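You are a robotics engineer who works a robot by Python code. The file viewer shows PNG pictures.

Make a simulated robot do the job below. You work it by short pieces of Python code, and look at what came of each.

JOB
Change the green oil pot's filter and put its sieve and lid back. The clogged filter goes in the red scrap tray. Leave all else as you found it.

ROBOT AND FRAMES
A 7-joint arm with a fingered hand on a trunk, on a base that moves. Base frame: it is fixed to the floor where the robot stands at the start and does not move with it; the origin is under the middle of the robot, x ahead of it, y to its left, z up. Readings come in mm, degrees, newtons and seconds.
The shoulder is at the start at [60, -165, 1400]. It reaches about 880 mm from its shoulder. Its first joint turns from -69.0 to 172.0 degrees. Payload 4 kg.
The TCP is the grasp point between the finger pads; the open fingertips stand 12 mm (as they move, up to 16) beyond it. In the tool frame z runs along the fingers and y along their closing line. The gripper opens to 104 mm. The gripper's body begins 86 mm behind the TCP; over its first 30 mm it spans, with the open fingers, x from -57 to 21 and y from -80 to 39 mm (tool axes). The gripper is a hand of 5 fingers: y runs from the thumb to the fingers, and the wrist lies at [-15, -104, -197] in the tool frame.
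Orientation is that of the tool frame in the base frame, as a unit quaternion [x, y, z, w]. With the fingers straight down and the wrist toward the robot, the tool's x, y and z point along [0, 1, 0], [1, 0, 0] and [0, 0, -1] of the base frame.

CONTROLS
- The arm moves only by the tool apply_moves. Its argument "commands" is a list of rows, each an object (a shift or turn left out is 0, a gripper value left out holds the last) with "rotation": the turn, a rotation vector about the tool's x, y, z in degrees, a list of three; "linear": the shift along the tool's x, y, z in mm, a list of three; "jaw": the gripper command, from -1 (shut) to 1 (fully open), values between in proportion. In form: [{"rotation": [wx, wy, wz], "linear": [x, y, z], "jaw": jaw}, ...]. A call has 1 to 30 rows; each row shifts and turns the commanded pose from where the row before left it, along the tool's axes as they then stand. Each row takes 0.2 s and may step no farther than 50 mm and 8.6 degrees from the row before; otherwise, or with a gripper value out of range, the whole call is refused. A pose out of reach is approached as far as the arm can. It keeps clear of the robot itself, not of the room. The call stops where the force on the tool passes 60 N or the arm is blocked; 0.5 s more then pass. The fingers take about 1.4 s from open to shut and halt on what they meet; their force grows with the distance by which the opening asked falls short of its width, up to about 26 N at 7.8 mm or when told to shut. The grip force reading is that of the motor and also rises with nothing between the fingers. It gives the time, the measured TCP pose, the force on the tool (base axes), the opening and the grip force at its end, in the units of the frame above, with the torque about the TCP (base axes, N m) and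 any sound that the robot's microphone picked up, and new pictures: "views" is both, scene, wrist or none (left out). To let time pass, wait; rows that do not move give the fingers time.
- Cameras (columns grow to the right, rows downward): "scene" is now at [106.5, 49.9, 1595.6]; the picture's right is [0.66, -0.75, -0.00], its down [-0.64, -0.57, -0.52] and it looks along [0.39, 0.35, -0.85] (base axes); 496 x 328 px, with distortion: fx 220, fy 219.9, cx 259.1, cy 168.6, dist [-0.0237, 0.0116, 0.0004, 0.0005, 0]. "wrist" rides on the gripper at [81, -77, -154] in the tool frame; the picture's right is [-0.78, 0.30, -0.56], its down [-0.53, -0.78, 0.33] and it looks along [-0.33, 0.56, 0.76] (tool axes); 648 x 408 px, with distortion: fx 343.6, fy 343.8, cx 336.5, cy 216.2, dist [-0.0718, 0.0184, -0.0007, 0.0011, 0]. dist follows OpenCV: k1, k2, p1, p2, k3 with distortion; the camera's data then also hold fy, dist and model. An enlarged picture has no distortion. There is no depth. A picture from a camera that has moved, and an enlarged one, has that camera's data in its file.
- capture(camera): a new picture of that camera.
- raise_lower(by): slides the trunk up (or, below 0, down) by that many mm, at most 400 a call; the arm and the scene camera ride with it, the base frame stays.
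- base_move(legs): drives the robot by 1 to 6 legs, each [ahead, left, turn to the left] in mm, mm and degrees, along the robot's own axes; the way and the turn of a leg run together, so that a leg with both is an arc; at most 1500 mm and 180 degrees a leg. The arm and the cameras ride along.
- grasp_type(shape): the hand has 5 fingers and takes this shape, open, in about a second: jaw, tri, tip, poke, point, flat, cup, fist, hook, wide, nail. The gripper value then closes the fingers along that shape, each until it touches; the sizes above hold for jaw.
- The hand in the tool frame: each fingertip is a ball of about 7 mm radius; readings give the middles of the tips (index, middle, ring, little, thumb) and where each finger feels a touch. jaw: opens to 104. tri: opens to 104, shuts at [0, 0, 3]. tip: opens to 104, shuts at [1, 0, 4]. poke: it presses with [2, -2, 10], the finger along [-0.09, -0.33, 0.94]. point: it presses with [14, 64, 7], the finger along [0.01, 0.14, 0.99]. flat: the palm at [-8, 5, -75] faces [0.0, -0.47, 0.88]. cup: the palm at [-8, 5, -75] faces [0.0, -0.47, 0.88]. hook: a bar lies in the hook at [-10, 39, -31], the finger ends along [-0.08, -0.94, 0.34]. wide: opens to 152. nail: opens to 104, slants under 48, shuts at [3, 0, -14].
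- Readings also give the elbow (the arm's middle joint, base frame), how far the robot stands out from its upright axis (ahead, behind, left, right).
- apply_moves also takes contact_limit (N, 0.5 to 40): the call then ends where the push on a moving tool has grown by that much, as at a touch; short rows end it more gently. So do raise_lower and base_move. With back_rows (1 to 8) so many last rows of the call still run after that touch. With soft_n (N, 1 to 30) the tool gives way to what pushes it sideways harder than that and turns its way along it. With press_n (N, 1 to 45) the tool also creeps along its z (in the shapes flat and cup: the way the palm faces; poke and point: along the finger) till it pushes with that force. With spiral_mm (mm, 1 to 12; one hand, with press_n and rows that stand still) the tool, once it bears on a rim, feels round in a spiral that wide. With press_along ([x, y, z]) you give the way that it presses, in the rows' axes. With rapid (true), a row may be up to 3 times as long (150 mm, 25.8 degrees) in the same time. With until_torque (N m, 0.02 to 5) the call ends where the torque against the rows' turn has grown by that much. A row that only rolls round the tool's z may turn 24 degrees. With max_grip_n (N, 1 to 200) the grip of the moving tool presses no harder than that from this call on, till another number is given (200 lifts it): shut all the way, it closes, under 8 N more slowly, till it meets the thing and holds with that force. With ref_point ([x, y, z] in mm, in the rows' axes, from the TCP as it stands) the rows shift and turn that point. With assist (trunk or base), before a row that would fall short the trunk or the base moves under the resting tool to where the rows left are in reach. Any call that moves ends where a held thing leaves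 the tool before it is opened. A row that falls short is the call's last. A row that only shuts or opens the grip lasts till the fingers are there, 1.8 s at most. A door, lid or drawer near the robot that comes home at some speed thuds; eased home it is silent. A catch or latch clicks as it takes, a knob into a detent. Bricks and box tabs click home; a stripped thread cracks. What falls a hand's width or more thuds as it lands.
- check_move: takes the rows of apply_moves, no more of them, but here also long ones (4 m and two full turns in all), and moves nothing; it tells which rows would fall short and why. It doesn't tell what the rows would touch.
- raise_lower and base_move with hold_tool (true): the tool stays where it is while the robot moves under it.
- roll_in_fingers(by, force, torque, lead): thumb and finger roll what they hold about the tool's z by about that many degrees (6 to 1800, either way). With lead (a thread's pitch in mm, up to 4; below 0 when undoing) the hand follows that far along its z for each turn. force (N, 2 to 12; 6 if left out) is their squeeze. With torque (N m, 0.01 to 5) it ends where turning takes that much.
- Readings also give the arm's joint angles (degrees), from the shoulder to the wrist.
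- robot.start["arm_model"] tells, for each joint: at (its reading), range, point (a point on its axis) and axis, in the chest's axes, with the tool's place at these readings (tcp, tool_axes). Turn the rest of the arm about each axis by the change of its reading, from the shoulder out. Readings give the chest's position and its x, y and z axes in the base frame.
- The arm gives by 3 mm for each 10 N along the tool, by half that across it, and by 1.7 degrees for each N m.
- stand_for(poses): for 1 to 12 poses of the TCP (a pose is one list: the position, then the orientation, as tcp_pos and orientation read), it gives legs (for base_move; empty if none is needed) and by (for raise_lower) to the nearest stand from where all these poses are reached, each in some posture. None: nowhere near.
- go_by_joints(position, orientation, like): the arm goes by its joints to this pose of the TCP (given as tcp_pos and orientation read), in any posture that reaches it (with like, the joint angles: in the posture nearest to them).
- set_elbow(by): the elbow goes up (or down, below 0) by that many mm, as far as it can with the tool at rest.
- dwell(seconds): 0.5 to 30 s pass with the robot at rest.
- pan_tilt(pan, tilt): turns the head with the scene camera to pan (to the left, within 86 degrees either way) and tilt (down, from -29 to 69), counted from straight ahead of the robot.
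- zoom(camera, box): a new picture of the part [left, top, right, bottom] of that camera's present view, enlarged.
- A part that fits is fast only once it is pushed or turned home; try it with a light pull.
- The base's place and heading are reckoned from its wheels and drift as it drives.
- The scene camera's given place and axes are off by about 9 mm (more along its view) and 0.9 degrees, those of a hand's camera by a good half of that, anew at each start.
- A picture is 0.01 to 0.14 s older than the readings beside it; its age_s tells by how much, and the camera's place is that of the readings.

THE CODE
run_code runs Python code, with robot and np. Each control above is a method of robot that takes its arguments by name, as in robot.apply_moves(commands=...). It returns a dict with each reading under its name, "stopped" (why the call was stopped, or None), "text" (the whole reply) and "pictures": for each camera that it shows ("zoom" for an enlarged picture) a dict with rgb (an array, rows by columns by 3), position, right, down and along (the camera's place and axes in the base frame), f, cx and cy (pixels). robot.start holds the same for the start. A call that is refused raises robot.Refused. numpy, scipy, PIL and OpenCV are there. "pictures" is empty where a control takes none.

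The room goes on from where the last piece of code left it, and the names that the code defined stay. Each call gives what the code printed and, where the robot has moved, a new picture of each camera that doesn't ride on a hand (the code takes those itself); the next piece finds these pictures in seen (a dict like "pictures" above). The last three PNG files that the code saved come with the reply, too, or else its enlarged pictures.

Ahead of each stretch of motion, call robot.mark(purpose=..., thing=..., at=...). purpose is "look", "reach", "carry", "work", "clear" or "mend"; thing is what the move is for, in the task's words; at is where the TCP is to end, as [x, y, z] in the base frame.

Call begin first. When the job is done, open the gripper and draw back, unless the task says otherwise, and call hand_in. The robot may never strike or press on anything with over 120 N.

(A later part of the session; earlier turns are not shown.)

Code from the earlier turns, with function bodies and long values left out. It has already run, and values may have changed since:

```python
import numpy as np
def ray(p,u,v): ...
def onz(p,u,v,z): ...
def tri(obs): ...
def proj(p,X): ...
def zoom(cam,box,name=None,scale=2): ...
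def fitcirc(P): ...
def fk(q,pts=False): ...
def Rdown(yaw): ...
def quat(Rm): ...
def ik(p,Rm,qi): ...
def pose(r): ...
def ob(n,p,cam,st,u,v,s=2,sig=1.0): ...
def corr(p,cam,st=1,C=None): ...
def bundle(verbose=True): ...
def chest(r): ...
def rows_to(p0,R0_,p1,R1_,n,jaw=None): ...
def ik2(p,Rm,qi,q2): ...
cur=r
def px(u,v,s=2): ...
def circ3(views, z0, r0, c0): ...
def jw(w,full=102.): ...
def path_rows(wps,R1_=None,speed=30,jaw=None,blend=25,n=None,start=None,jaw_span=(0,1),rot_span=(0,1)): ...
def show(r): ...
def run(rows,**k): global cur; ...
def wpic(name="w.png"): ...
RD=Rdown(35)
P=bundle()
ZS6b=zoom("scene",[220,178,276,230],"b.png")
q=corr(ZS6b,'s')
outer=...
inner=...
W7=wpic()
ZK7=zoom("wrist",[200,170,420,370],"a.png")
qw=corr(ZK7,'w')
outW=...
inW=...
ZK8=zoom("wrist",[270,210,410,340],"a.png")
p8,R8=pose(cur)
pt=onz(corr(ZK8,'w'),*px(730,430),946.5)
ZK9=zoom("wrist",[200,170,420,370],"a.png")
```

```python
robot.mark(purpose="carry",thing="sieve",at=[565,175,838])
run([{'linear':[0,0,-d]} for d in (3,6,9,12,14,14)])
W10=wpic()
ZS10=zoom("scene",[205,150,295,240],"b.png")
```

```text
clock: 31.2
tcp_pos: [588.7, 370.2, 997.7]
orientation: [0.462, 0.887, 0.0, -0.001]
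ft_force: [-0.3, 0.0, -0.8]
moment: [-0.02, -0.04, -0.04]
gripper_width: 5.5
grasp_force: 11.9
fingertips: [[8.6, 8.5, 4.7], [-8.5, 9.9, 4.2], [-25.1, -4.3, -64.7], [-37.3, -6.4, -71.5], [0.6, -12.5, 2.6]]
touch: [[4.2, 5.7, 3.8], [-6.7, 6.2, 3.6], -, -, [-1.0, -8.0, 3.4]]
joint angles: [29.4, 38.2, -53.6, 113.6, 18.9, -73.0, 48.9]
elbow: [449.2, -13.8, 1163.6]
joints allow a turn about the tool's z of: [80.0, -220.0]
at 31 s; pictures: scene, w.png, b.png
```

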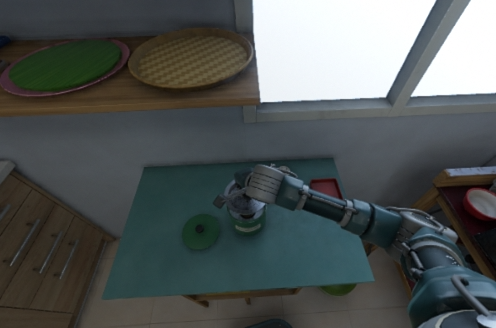

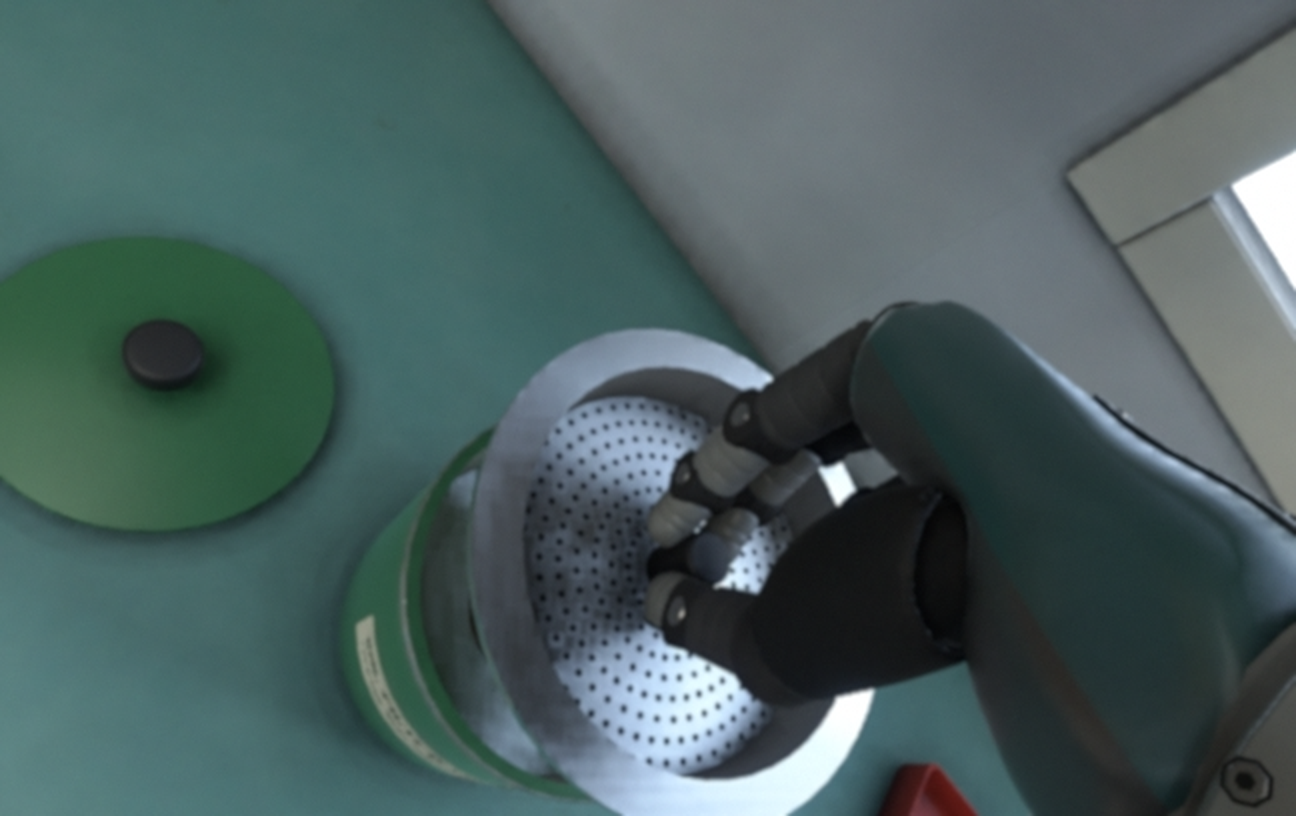

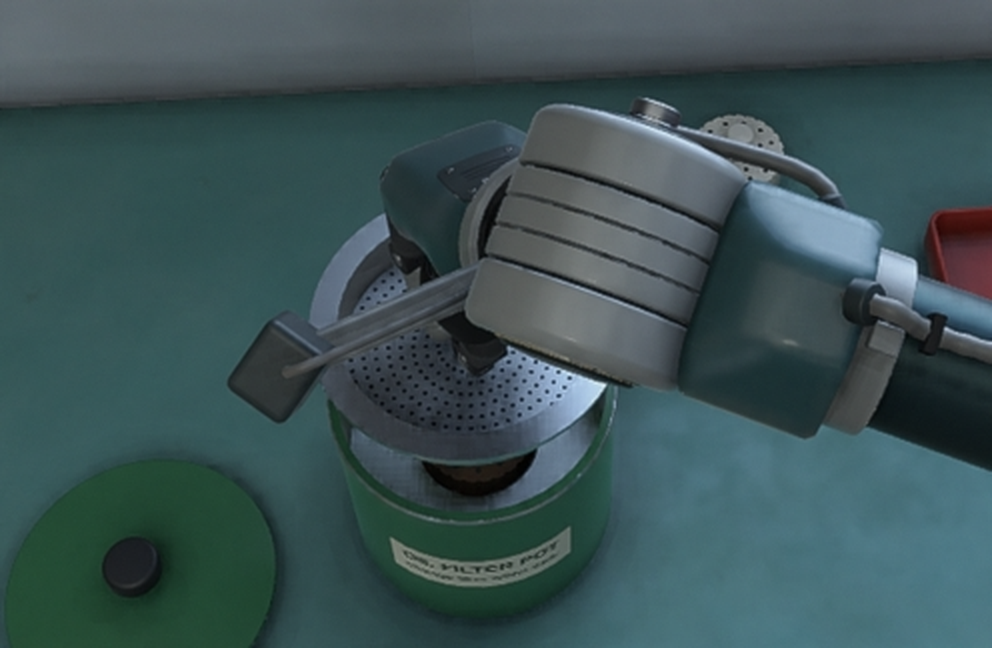

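```python
rows=path_rows([(565,175,998),(565,175,852)],RD,speed=34,blend=42)
ck=robot.check_move(commands=rows)['text']; print(ck)
assert ck.startswith('every row')
run(rows)
run([{'linear':[0,0,d]} for d in (4,4,3,3,3,3,3,3)],contact_limit=2.5)
W11=wpic()
ZS11=zoom("scene",[220,178,276,230],"b.png")
```

```text
every row is in reach
fingertips at the last pose, as now bent (base frame): [[567.0, 185.0, 850.0], [578.0, 173.0, 850.0], [576.0, 152.0, 919.0], [581.0, 141.0, 925.0], [554.0, 167.0, 851.0]]
clock: 34.9
tcp_pos: [565.7, 174.4, 852.4]
orientation: [0.462, 0.887, 0.0, 0.0]
ft_force: [0.9, -0.7, -0.9]
moment: [-0.06, 0.01, 0.01]
gripper_width: 5.5
grasp_force: 12.3
fingertips: [[8.6, 8.5, 4.7], [-8.5, 9.9, 4.2], [-25.1, -4.3, -64.7], [-37.3, -6.4, -71.5], [0.6, -12.5, 2.6]]
touch: [[3.9, 4.7, 3.6], [-7.3, 6.2, 4.6], -, -, [-0.8, -7.2, 3.2]]
joint angles: [3.0, 59.5, -50.2, 105.4, 6.6, -35.1, 57.7]
elbow: [371.4, -145.6, 1214.4]
joints allow a turn about the tool's z of: [170.0, -30.0]
clock: 36.8
tcp_pos: [566.1, 173.9, 838.5]
orientation: [0.462, 0.887, 0.0, 0.0]
ft_force: [0.2, -0.5, -1.4]
moment: [0.0, -0.01, 0.0]
gripper_width: 5.8
grasp_force: 11.9
fingertips: [[9.0, 7.1, 4.5], [-8.5, 9.9, 4.2], [-25.1, -4.3, -64.7], [-37.3, -6.4, -71.5], [0.6, -12.5, 2.6]]
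touch: [[4.9, 4.2, 4.6], [-6.8, 5.9, 4.6], -, -, [-1.3, -7.2, 2.1]]
joint angles: [2.6, 57.6, -50.2, 102.6, 5.4, -33.6, 57.5]
elbow: [372.5, -137.8, 1206.8]
joints allow a turn about the tool's z of: [240.0, -30.0]
stopped in row 7: the force on the tool changed by as much as was asked; the commanded pose now lies on the row's line, as far along as the tool got
at 37 s; pictures: scene, w.png, b.png
```

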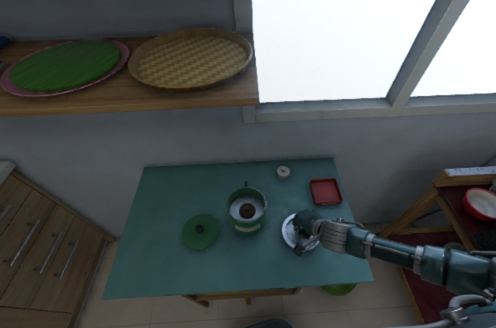

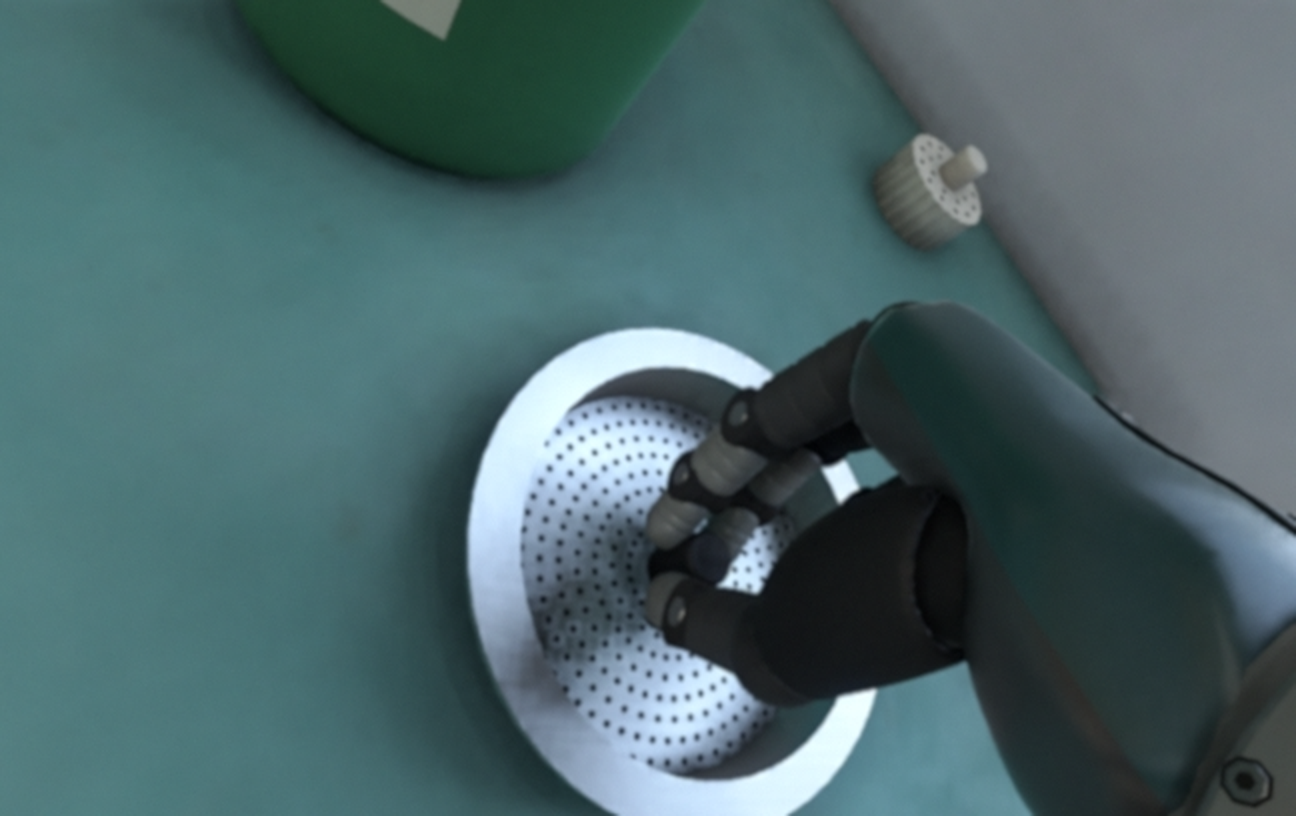

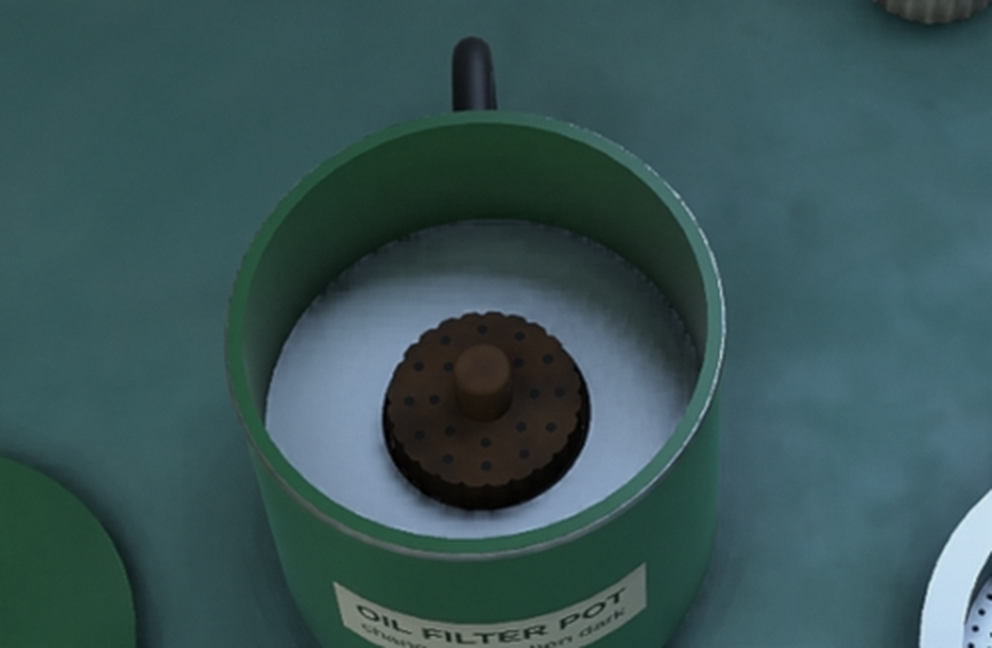

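```python
SVSET=pose(cur)
ZN11=zoom("wrist",[420,55,510,135],"a.png")
ZN11s=zoom("scene",[262,155,306,190],"b.png")
q=corr(ZS11,'s')
C0=np.array([587.5,368.4])
def z_on_axis(q,u,v,c=C0):
    o,d=ray(q,*px(u,v)); t=((c-o[:2])@d[:2])/(d[:2]@d[:2]); return o+d*t
print('stem top',z_on_axis(q,483,367),'top face',z_on_axis(q,485,398))
hole=[(383,415),(395,458),(430,495),(485,510),(540,495),(578,458),(591,412),(580,370)]
for zz in (885,890,895,900): print(zz,'hole',fitcirc([onz(q,*px(u,v),zz) for u,v in hole]),'plate',fitcirc([onz(q,*px(u,v),zz) for u,v in [(265,420),(290,335),(360,260),(430,228),(490,219),(560,230),(630,270),(680,325)]]))
ftop=[(388,400),(402,355),(440,322),(487,311),(535,323),(568,355),(581,398),(568,443),(535,475),(487,486),(440,476),(402,443)]
for zz in (895,900,905): print(zz,'ftop',fitcirc([onz(q,*px(u,v),zz) for u,v in ftop]))
rimin=[(245,330),(270,240),(335,165),(410,130),(478,122),(550,133),(625,172),(685,240),(707,325),(690,410),(625,490),(550,528),(478,538),(400,526),(325,487),(265,415)]
for zz in (940,943,946): print(zz,'rim in',fitcirc([onz(q,*px(u,v),zz) for u,v in rimin]))
```

```text
stem top [587.5 368.5 920.5] top face [587.3 368.9 902.3]
885 hole (array([591.3, 370. ]), np.float64(29.4), 0.18) plate (array([592.4, 371.5]), np.float64(61.7), 0.33)
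890 hole (array([588.9, 369.2]), np.float64(29.1), 0.18) plate (array([590. , 370.7]), np.float64(61.3), 0.33)
895 hole (array([586.5, 368.4]), np.float64(28.9), 0.18) plate (array([587.6, 369.9]), np.float64(60.8), 0.32)
900 hole (array([584.1, 367.6]), np.float64(28.7), 0.18) plate (array([585.2, 369.1]), np.float64(60.4), 0.32)
895 ftop (array([591.2, 370.1]), np.float64(27.1), 0.4)
900 ftop (array([588.8, 369.3]), np.float64(26.9), 0.39)
905 ftop (array([586.3, 368.5]), np.float64(26.7), 0.39)
940 rim in (array([591.3, 370.1]), np.float64(62.2), 0.97)
943 rim in (array([589.7, 369.6]), np.float64(61.9), 0.97)
946 rim in (array([588.1, 369.1]), np.float64(61.6), 0.96)
at 37 s; pictures: a.png, b.png
```

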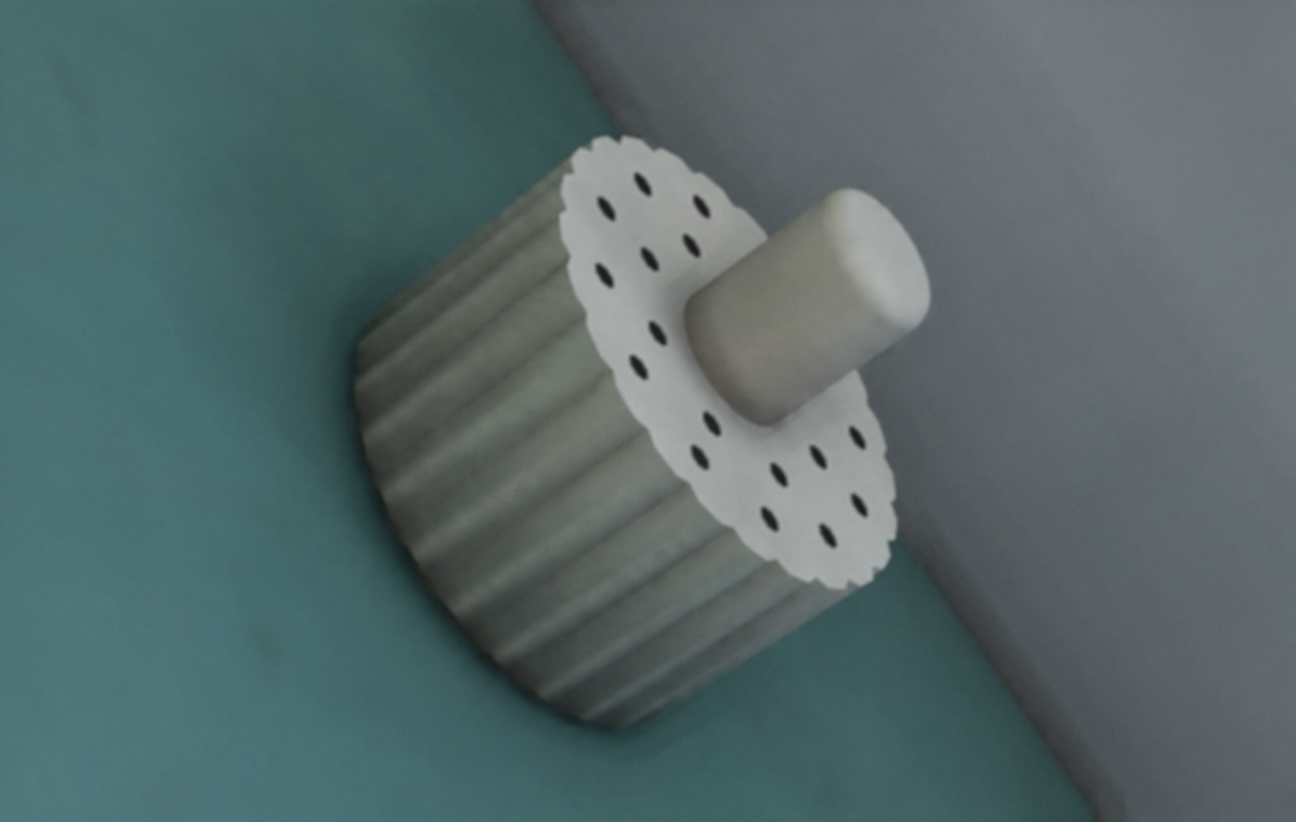

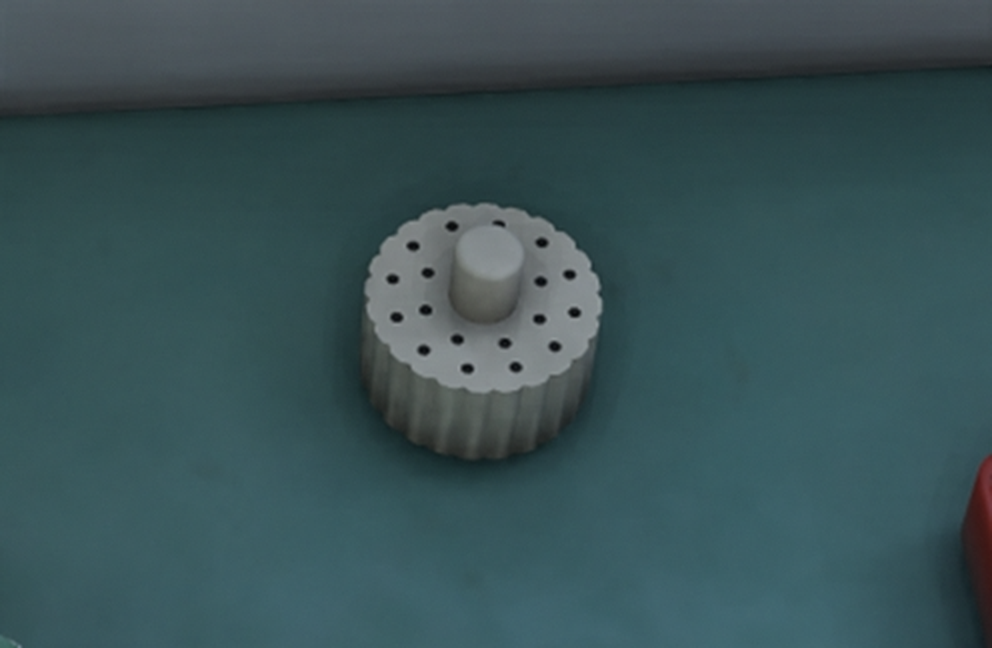

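```python
qa_,qb_=corr(ZN11,'w'),corr(ZN11s,'s')
print('stem top',tri([(qa_,*px(886,256)),(qb_,*px(490,250))]))
print('top face',tri([(qa_,*px(735,358)),(qb_,*px(484,296))]))
print('bottom',fitcirc([onz(qa_,*px(u,v),819) for u,v in [(356,375),(368,445),(392,510),(425,570),(465,620),(505,665),(550,700),(600,727)]]),fitcirc([onz(qb_,*px(u,v),819) for u,v in [(363,380),(385,425),(425,450),(480,461),(530,452),(570,425)]]))
ob('fstem',ZN11,'w',1,886,256,sig=2); ob('fstem',ZN11s,'s',1,490,250)
ob('labBR',W11,'w',1,444,41,2,1)
ob('post',ZK7,'w',1,692,460); ob('post',ZS6b,'s',1,488,324); ob('post',ZK8,'w',1,730,430)
ob('labTL',ZK7,'w',1,168,521);ob('labBL',ZK7,'w',1,128,546);ob('labTL',ZK9,'w',1,237,506);ob('labBL',ZK9,'w',1,184,535)
ob('labTL',ZS11,'s',1,333,582);ob('labTR',ZS11,'s',1,646,564);ob('labBR',ZS11,'s',1,645,607)
P=bundle()
robot.mark(purpose="clear",thing="sieve",at=[566,174,880])
run([{'jaw':jw(34)}])
robot.mark(purpose="reach",thing="clogged filter",at=[587.5,368.4,916])
rows=path_rows([(566,174,1000),(587.5,368.4,1000),(587.5,368.4,958)],RD,speed=36,blend=[55,35])
run(rows)
ZK12=zoom("wrist",[200,170,420,370],"a.png")
W12=wpic()
```

```text
stem top (array([817.6, 263.6, 865.2]), [0.7, 0.7])
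top face (array([817.4, 263.8, 848.2]), [0.4, 0.4])
bottom (array([824.8, 264.4]), np.float64(28.5), 0.18) (array([818. , 264.4]), np.float64(26.6), 0.23)
{'s': [-0.24, -0.28, 0.16, 0.51, -3.12, 17.3], 'w': [-0.05, -0.39, 0.08, -3.96, 0.4, -2.38], 'b': [0.95, 0.26, 0.03]} cost 27.6
FL [254.7 764.3 818.5] [1.8 1.8 3.1]
FR [452.8 -68.3 818.5] [2.5 2.3 3.1]
P [706.5  51.  834.3] [2.4 1.6 2.5]
S [696.1  94.  832.8] [2.4 1.5 2.5]
TL [757.1 882.  818.5] [4.8 4.5 3.1]
foot [397.9 367.6  -1.3] [4. 4. 5.]
fstem [818.3 263.3 865.3] [2.2 0.9 1.7]
knob [587.7 369.6 977.8] [1.6 0.6 2. ]
labBL [529.3 397.7 869.1] [1.1 0.5 1.6]
labBR [549.7 316.3 868.9] [1.2 0.7 1.5]
labTL [529.3 397.5 899.2] [1.1 0.5 1.8]
labTR [549.  316.4 899.1] [1.4 0.7 1.7]
post [589.4 367.9 943.5] [2.3 0.6 3.2]
shelf [ 585.2  321.2 1346.8] [7.3 3.2 5. ]
tablecorner [957.6  48.4 818.4] [3.6 2.1 3. ]
trayBL [793.4 148.4 845.7] [2.3 1.4 2.1]
trayBR [819.4  47.3 845.8] [2.4 1.8 2.1]
trayFL [692.5 123.7 845.7] [2.  1.3 2.1]
trayFR [718.3  22.4 845.8] [2.  1.6 2.1]
[('trayBL', 'w', 1, [3.2, 0.1]), ('m3', 'w', 1, [1.2, -1.6]), ('t3', 'w', 1, [3.8, 2.1])]
clock: 38.3
tcp_pos: [564.9, 174.0, 839.4]
orientation: [0.462, 0.887, 0.0, -0.001]
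ft_force: [-0.2, -0.3, 0.6]
mean force: [-0.06, -0.22, -0.14]
moment: [0.03, 0.0, -0.03]
gripper_width: 34.8
grasp_force: 0.0
fingertips: [[9.6, 23.5, 3.1], [-8.7, 24.9, 3.6], [-26.0, -6.9, -56.0], [-37.2, -8.5, -61.8], [-0.3, -25.2, 2.7]]
joint angles: [2.5, 57.6, -50.2, 102.7, 5.4, -33.7, 57.5]
elbow: [372.5, -137.8, 1206.8]
joints allow a turn about the tool's z of: [240.0, -30.0]
clock: 41.7
tcp_pos: [587.2, 367.6, 954.6]
orientation: [0.462, 0.887, 0.0, -0.001]
ft_force: [0.1, 0.8, 0.4]
moment: [0.01, 0.02, 0.0]
gripper_width: 34.9
grasp_force: 0.0
fingertips: [[9.6, 23.5, 3.1], [-8.7, 24.9, 3.6], [-24.9, -6.9, -54.6], [-37.2, -8.5, -61.8], [-0.3, -25.2, 2.7]]
joint angles: [25.5, 36.8, -54.1, 108.5, 14.8, -67.0, 48.6]
elbow: [434.2, -11.3, 1148.5]
joints allow a turn about the tool's z of: [100.0, -220.0]
at 42 s; pictures: scene, a.png, w.png
```

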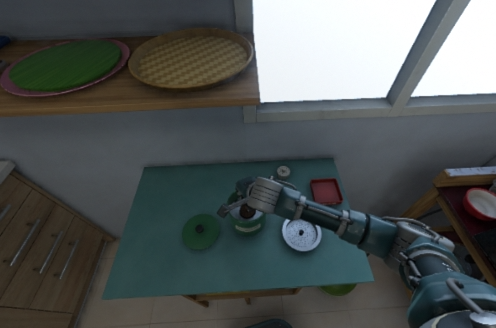

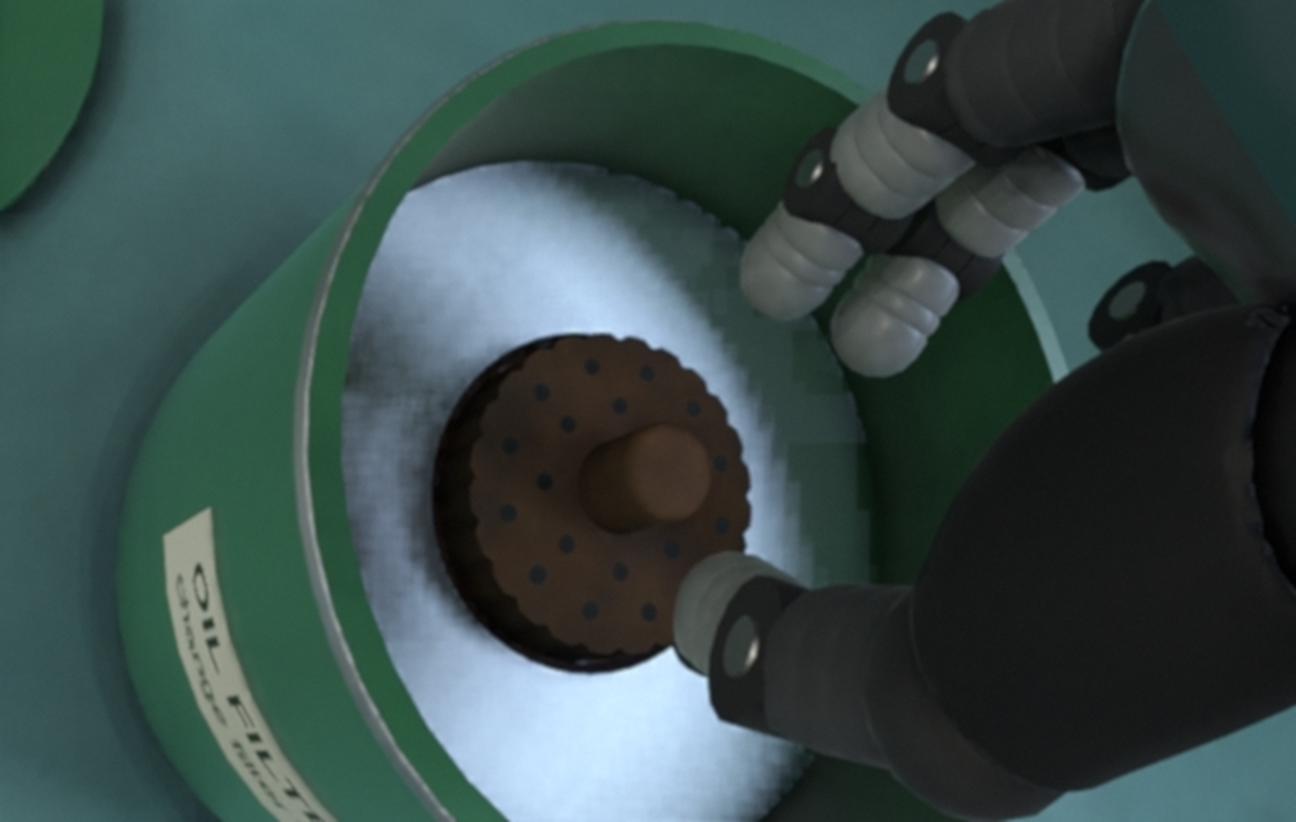

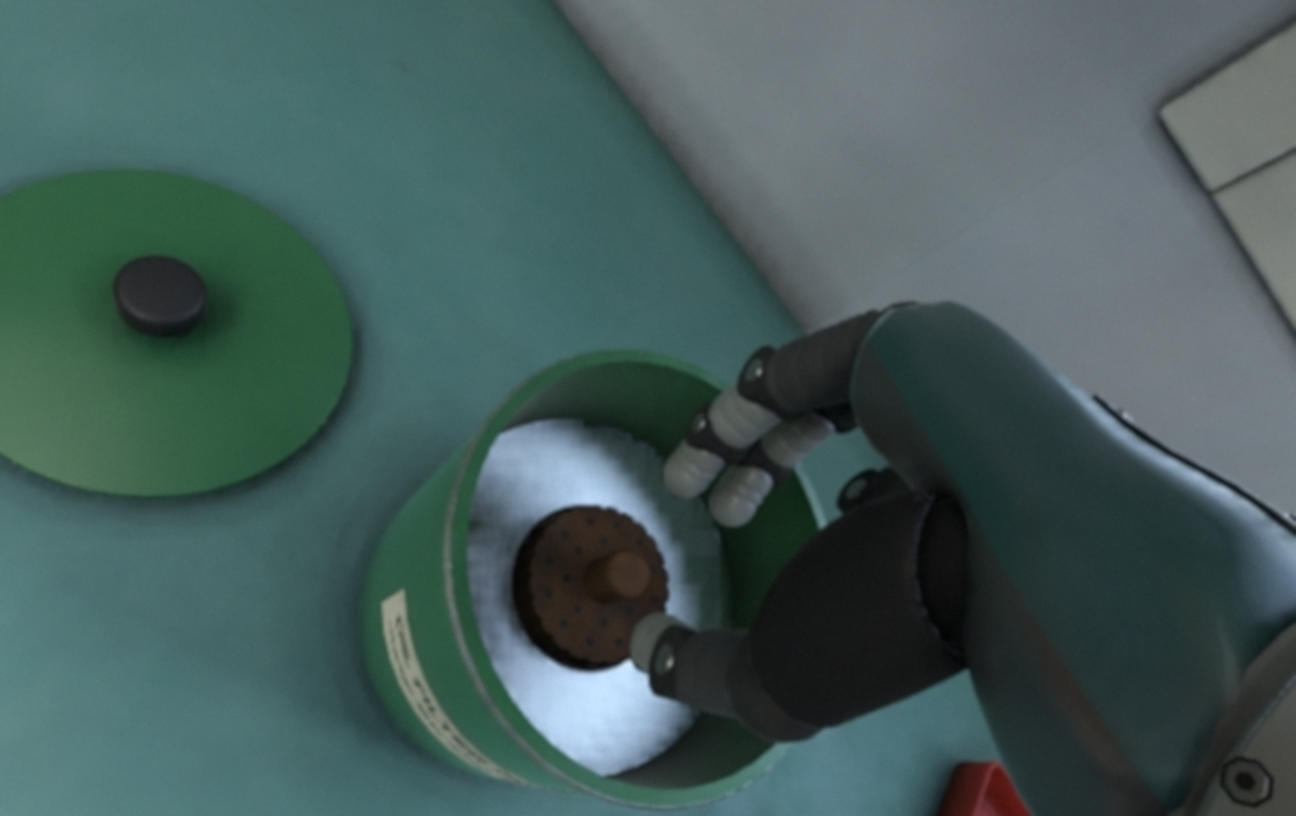

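```python
qw,q=corr(ZK12,'w'),corr(ZS11,'s')
st,res=tri([(qw,*px(670,472)),(q,*px(483,367))]);print('stem top',st,res)
print('top face',tri([(qw,*px(617,490)),(q,*px(485,398))]))
holeW=[(433,495),(445,425),(480,372),(530,342),(580,333),(440,560),(470,615),(520,655),(585,673),(640,665)]
print('hole',circ3([(ZK12,'w',holeW),(ZS11,'s',hole)],893,29,(587,369)))
riminW=[(341,440),(352,325),(395,210),(460,128),(550,68),(660,44),(760,60),(850,102),(1020,300),(1050,378),(355,550),(400,680),(470,778)]
print('rim in',circ3([(ZK12,'w',riminW),(ZS11,'s',rimin)],945,61,(587,369)))
for zz in (918,920,922): print(onz(qw,*px(670,472),zz))
```

```text
stem top [588.1 368.1 920.8] [0.2, 0.2]
top face (array([587.3, 368.2, 904.2]), [0.4, 0.4])
hole (array([589.2, 368.4, 891.7,  29.1]), 0.42)
rim in (array([589.3, 368.4, 945.7,  61.4]), 0.89)
[590.  367.8 918. ]
[588.8 368.  920. ]
[587.6 368.3 922. ]
at 42 s; pictures: none, as the robot has not moved
```

```python
run(path_rows([(588.1,368.3,917.3)],RD,speed=9,jaw=(jw(34),jw(30))),contact_limit=4)
ZK13=zoom("wrist",[270,210,410,340],"a.png")
p_,R_=pose(cur)
pt=onz(corr(ZK13,'w'),*px(730,430),921); 
print(proj(corr(ZK13,'w'),st)*2, R_.T@(st-p_))
```

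```text
clock: 44.1
tcp_pos: [587.9, 369.0, 917.9]
orientation: [0.461, 0.887, -0.003, 0.004]
ft_force: [0.8, -0.3, -0.6]
moment: [-0.01, -0.04, 0.03]
gripper_width: 32.2
grasp_force: 0.0
fingertips: [[9.5, 21.6, 4.7], [-8.0, 22.7, 4.2], [-24.9, -6.9, -54.6], [-35.9, -8.1, -62.7], [0.9, -23.8, 1.6]]
joint angles: [24.1, 35.2, -56.0, 103.1, 11.5, -62.2, 49.5]
elbow: [424.3, -5.0, 1144.3]
joints allow a turn about the tool's z of: [110.0, -210.0]
[[720.  423.8]] [-0.9 -0.4 -2.9]
at 44 s; pictures: scene, a.png
```

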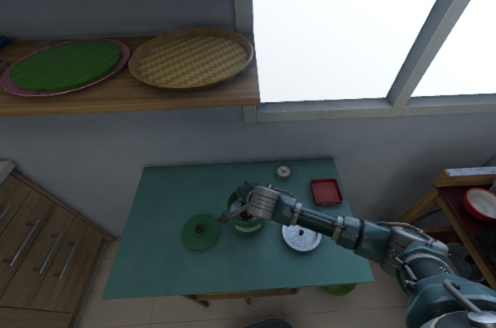

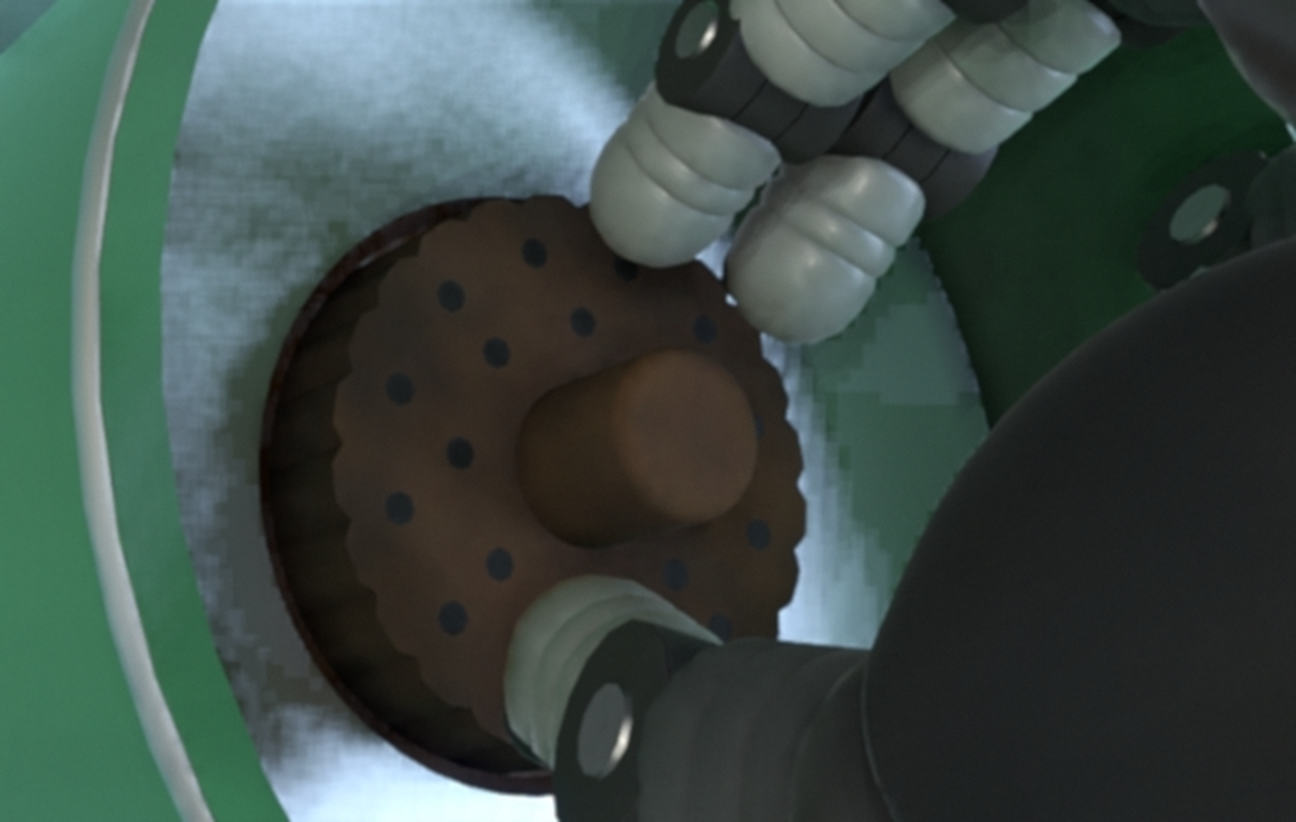

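```python
ZK13b=zoom("wrist",[200,170,420,370],"a.png")
q13=corr(ZK13,'w')
print(ZK13['position'],ZK13b['position'],ZK13['along']-ZK13b['along'])
st2,res=tri([(qw,*px(670,472)),(q,*px(483,367)),(q13,*px(688,433))]);print(st2,res,R_.T@(st2-p_))
ft13=[(333,420),(352,335),(420,240),(520,197),(580,205),(785,400),(805,510),(790,600),(345,545),(400,655),(470,712)]
for zz in (899,901,903,905): print(zz,fitcirc([onz(q13,*px(u,v),zz) for u,v in ft13]), onz(q13,*px(688,433),zz+17))
print('label',proj(corr(ZK13b,'w'),P['labTL'])*2)
```

```text
[ 476.2  392.4 1071.2] [ 476.2  392.4 1071.2] [0. 0. 0.]
[590.1 368.1 915.7] [1.3, 0.7, 1.4] [-2.   1.3  2.3]
899 (array([588. , 368.4]), np.float64(26.6), 0.26) [588.1 368.2 916. ]
901 (array([586.7, 368.7]), np.float64(26.3), 0.25) [586.6 368.6 918. ]
903 (array([585.3, 369. ]), np.float64(26.0), 0.25) [585.1 368.9 920. ]
905 (array([584. , 369.3]), np.float64(25.7), 0.25) [583.6 369.2 922. ]
label [[283.5 467.7]]
at 44 s; pictures: a.png
```

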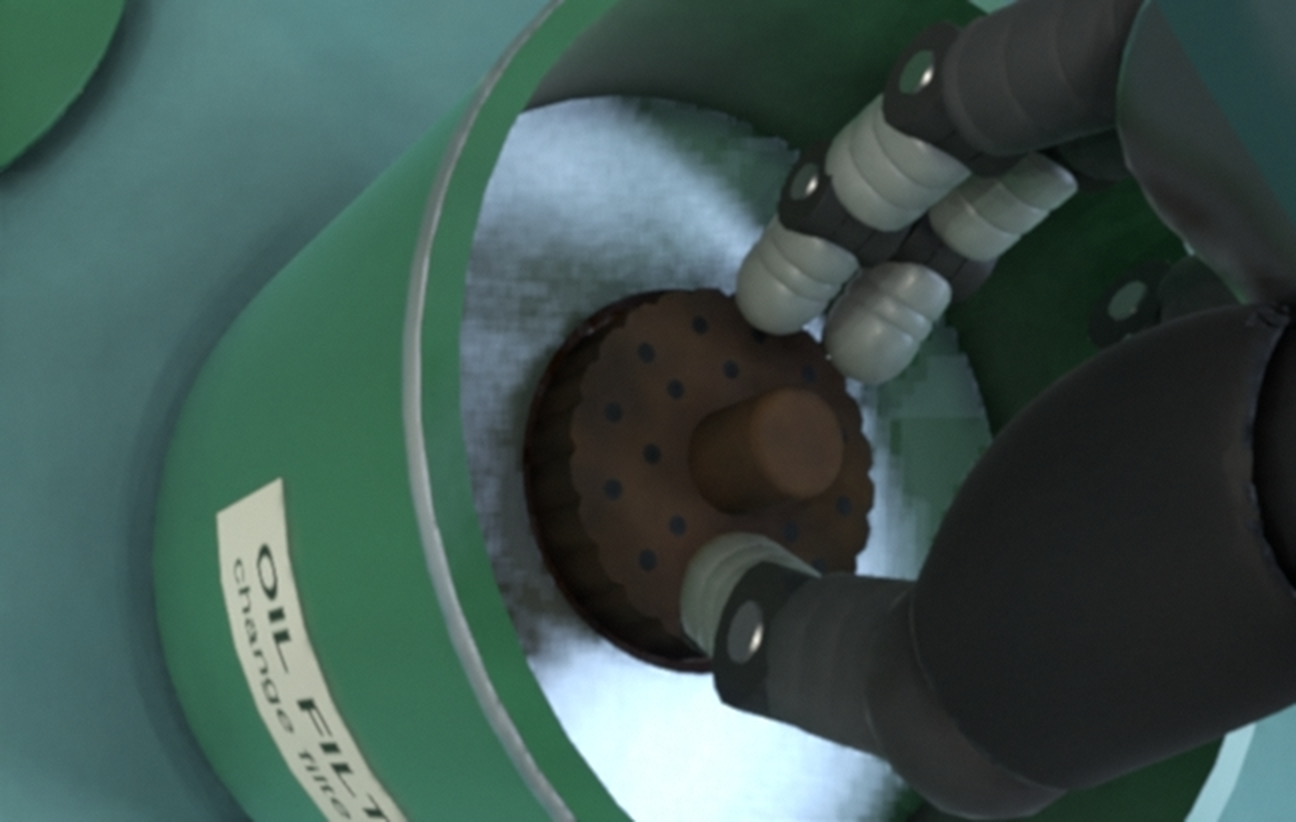

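```python
ft12=[(470,470),(490,400),(540,350),(615,337),(680,362),(728,420),(750,490),(478,530),(515,595),(555,635),(615,654)]
for zz in (899,901,903,905): print(zz,fitcirc([onz(qw,*px(u,v),zz) for u,v in ft12]))
print(circ3([(ZK12,'w',ft12),(ZK13,'w',ft13),(ZS11,'s',ftop)],900,27,(587,369)))
print(circ3([(ZK12,'w',ft12),(ZK13,'w',ft13)],900,27,(587,369)))
for n,Z,uv in [('K7',ZK7,(168,521)),('K9',ZK9,(237,506)),('K12',ZK12,(210,508)),('K13b',ZK13b,(282,478))]:
    print(n,proj(corr(Z,'w'),P['labTL'])*2+.5,uv,onz(corr(Z,'w'),*px(*uv),899.2))
ZS13=zoom("scene",[220,178,276,230],"b.png")
print(proj(corr(ZS13,'s'),[P['labTL'],P['labTR']])*2)
```

```text
899 (array([591.1, 368.1]), np.float64(26.6), 0.34)
901 (array([590. , 368.3]), np.float64(26.3), 0.34)
903 (array([588.9, 368.5]), np.float64(26.1), 0.34)
905 (array([587.8, 368.7]), np.float64(25.8), 0.33)
(array([590.8, 368.6, 897. ,  26.9]), 1.0)
(array([604.1, 365.2, 875.5,  29.9]), 0.5)
K7 [[165.8 520.3]] (168, 521) [529.6 397.2 899.2]
K9 [[237.5 505.7]] (237, 506) [529.3 397.5 899.2]
K12 [[194.5 506.4]] (210, 508) [531.1 396.3 899.2]
K13b [[284.  468.2]] (282, 478) [528.6 396.5 899.2]
[[337.4 582.4]
 [648.8 563.2]]
at 44 s; pictures: b.png
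```

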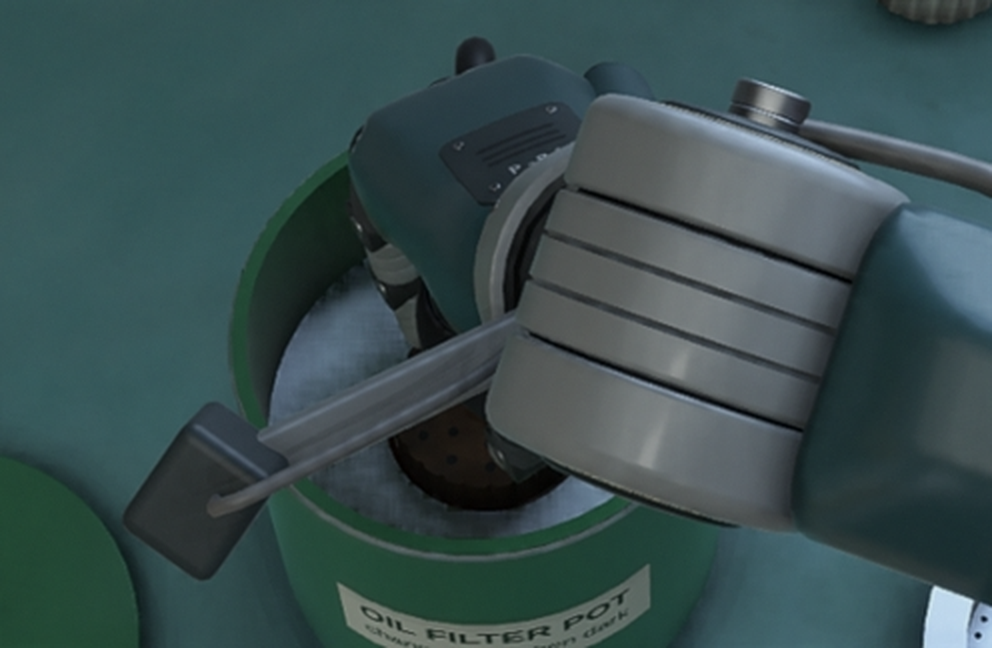

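```python
run([{'linear':[-0.3,0,2.3],'jaw':jw(27)},{'linear':[-0.3,0,2.0],'jaw':jw(23)},{'jaw':-1},{'jaw':-1}],max_grip_n=14)
OFGRIP=pose(cur)
ZK14=zoom("wrist",[200,170,420,370],"a.png")
```

```text
clock: 46.3
tcp_pos: [587.6, 368.3, 913.0]
orientation: [0.462, 0.887, -0.001, 0.004]
ft_force: [0.5, -0.2, 0.7]
mean force: [0.16, 0.24, 0.3]
moment: [0.0, -0.02, -0.02]
gripper_width: 7.0
grasp_force: 14.4
fingertips: [[10.2, 10.5, 4.1], [-10.2, 8.4, 2.6], [-25.0, -7.9, -62.2], [-36.2, -7.7, -66.9], [-0.3, -11.9, 3.1]]
touch: [[5.8, 5.8, 4.3], [-5.9, 5.6, 5.0], -, -, [0.3, -7.1, 3.7]]
joint angles: [23.8, 35.1, -56.1, 102.6, 11.1, -61.6, 49.6]
elbow: [424.0, -6.9, 1141.2]
joints allow a turn about the tool's z of: [110.0, -210.0]
at 46 s; pictures: scene, a.png
```

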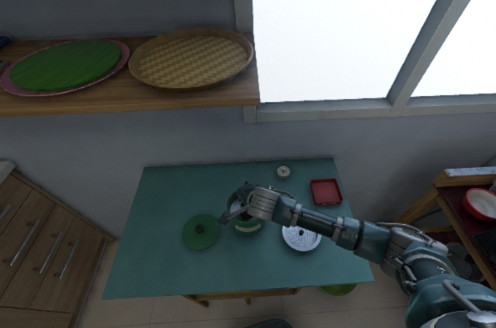

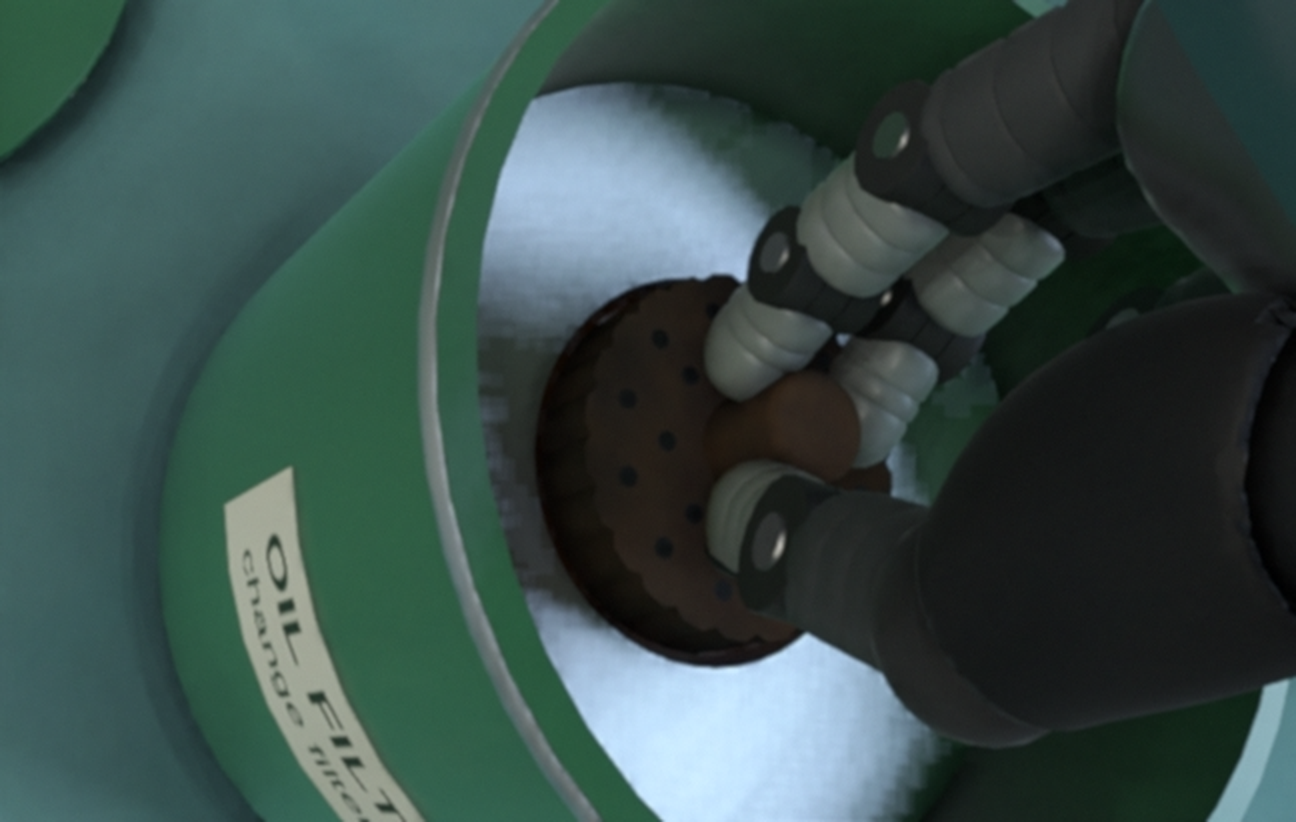

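```python
TRAY=np.mean([P[k] for k in ('trayBL','trayBR','trayFL','trayFR')],0); print(TRAY)
robot.mark(purpose="carry",thing="clogged filter",at=[float(TRAY[0]),float(TRAY[1]),865])
run([{'linear':[0,0,-d]} for d in (2,3,4,5,5,5)],contact_limit=6)
ZK15=zoom("wrist",[200,170,420,370],"a.png")
```

```text
[755.9  85.5 845.7]
clock: 47.9
tcp_pos: [587.5, 369.5, 939.5]
orientation: [0.462, 0.887, -0.002, 0.003]
ft_force: [-0.1, 0.4, -1.1]
moment: [-0.02, -0.01, -0.01]
gripper_width: 7.0
grasp_force: 14.3
fingertips: [[10.2, 10.5, 4.1], [-9.7, 8.6, 4.1], [-25.3, -5.1, -66.0], [-37.5, -4.7, -71.3], [-0.3, -11.9, 3.1]]
touch: [[6.5, 5.9, 4.1], [-6.2, 6.3, 4.3], -, -, [0.2, -6.8, 2.9]]
joint angles: [25.0, 36.0, -55.1, 106.0, 13.0, -65.1, 49.0]
elbow: [429.2, -11.0, 1147.8]
joints allow a turn about the tool's z of: [100.0, -210.0]
at 48 s; pictures: scene, a.png
```

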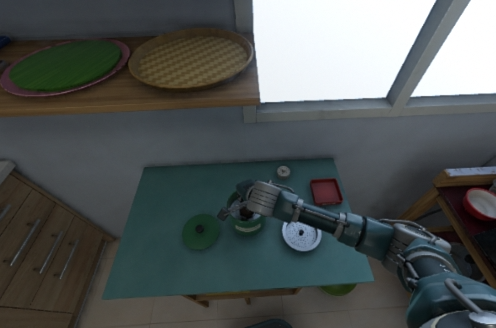

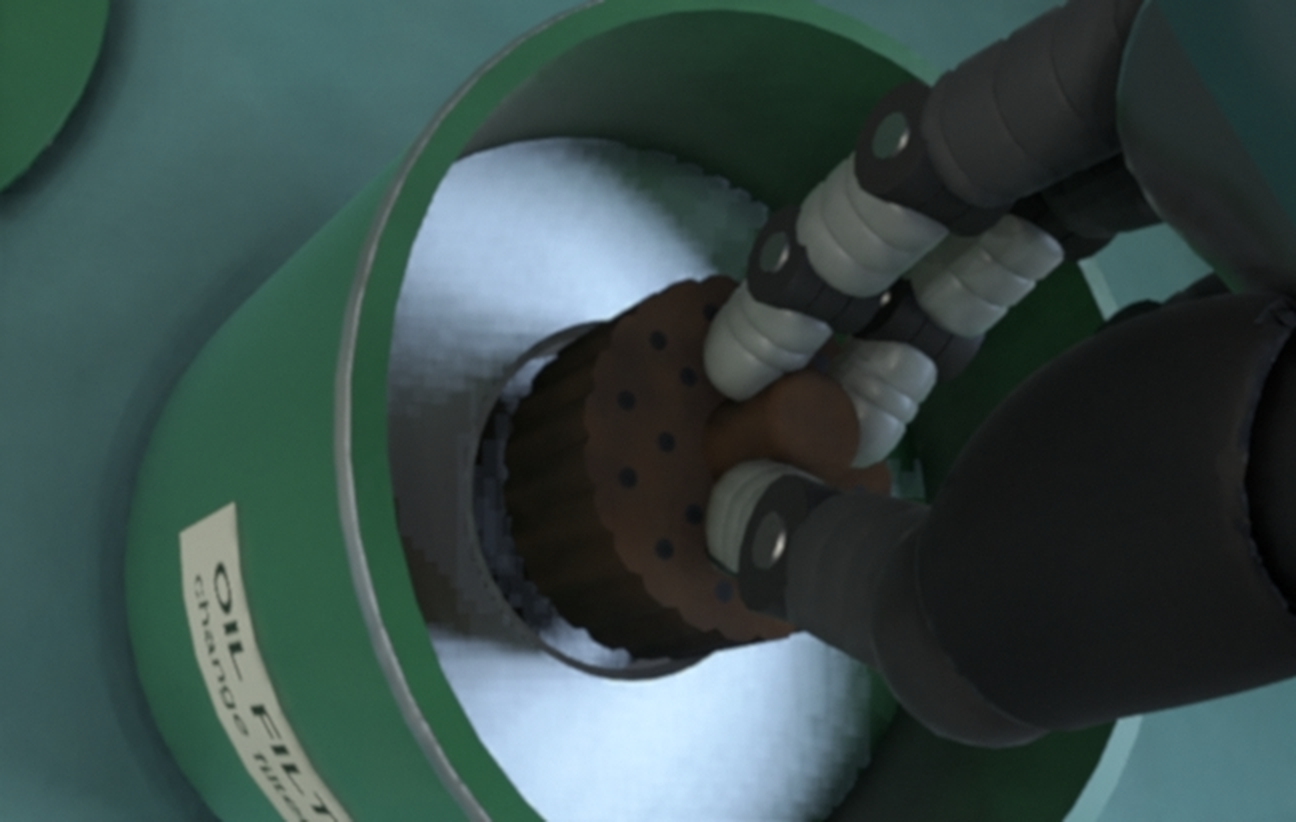

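```python
rows=path_rows([(587.6,368.8,1025),(755.9,85.5,1005),(755.9,85.5,880)],RD,speed=38,blend=[28,70])
ck=robot.check_move(commands=rows)['text']; print(ck)
assert ck.startswith('every row')
run(rows)
W16=wpic()
ZS16=zoom("scene",[220,178,276,230],"b.png")
ZS16t=zoom("scene",[295,160,365,220],"a.png")
```

```text
every row is in reach
fingertips at the last pose, as now bent (base frame): [[759.0, 99.0, 874.0], [770.0, 82.0, 874.0], [767.0, 62.0, 944.0], [774.0, 52.0, 949.0], [747.0, 79.0, 875.0]]
clock: 52.8
tcp_pos: [756.2, 84.1, 877.5]
orientation: [0.461, 0.887, 0.002, 0.0]
ft_force: [-0.3, 0.0, -0.5]
moment: [0.02, 0.01, 0.02]
gripper_width: 6.8
grasp_force: 13.5
fingertips: [[10.0, 8.9, 4.2], [-9.0, 9.1, 4.1], [-24.2, -3.9, -64.9], [-37.5, -4.7, -71.3], [-0.3, -11.9, 3.1]]
touch: [[6.8, 6.2, 4.3], [-5.7, 6.2, 3.7], -, -, [1.2, -7.4, 3.1]]
joint angles: [22.2, 58.5, -47.3, 72.2, 70.3, -25.6, -6.5]
elbow: [425.1, -117.8, 1230.4]
joints allow a turn about the tool's z of: [0.0, 0.0]
at 53 s; pictures: scene, w.png, b.png, a.png
```

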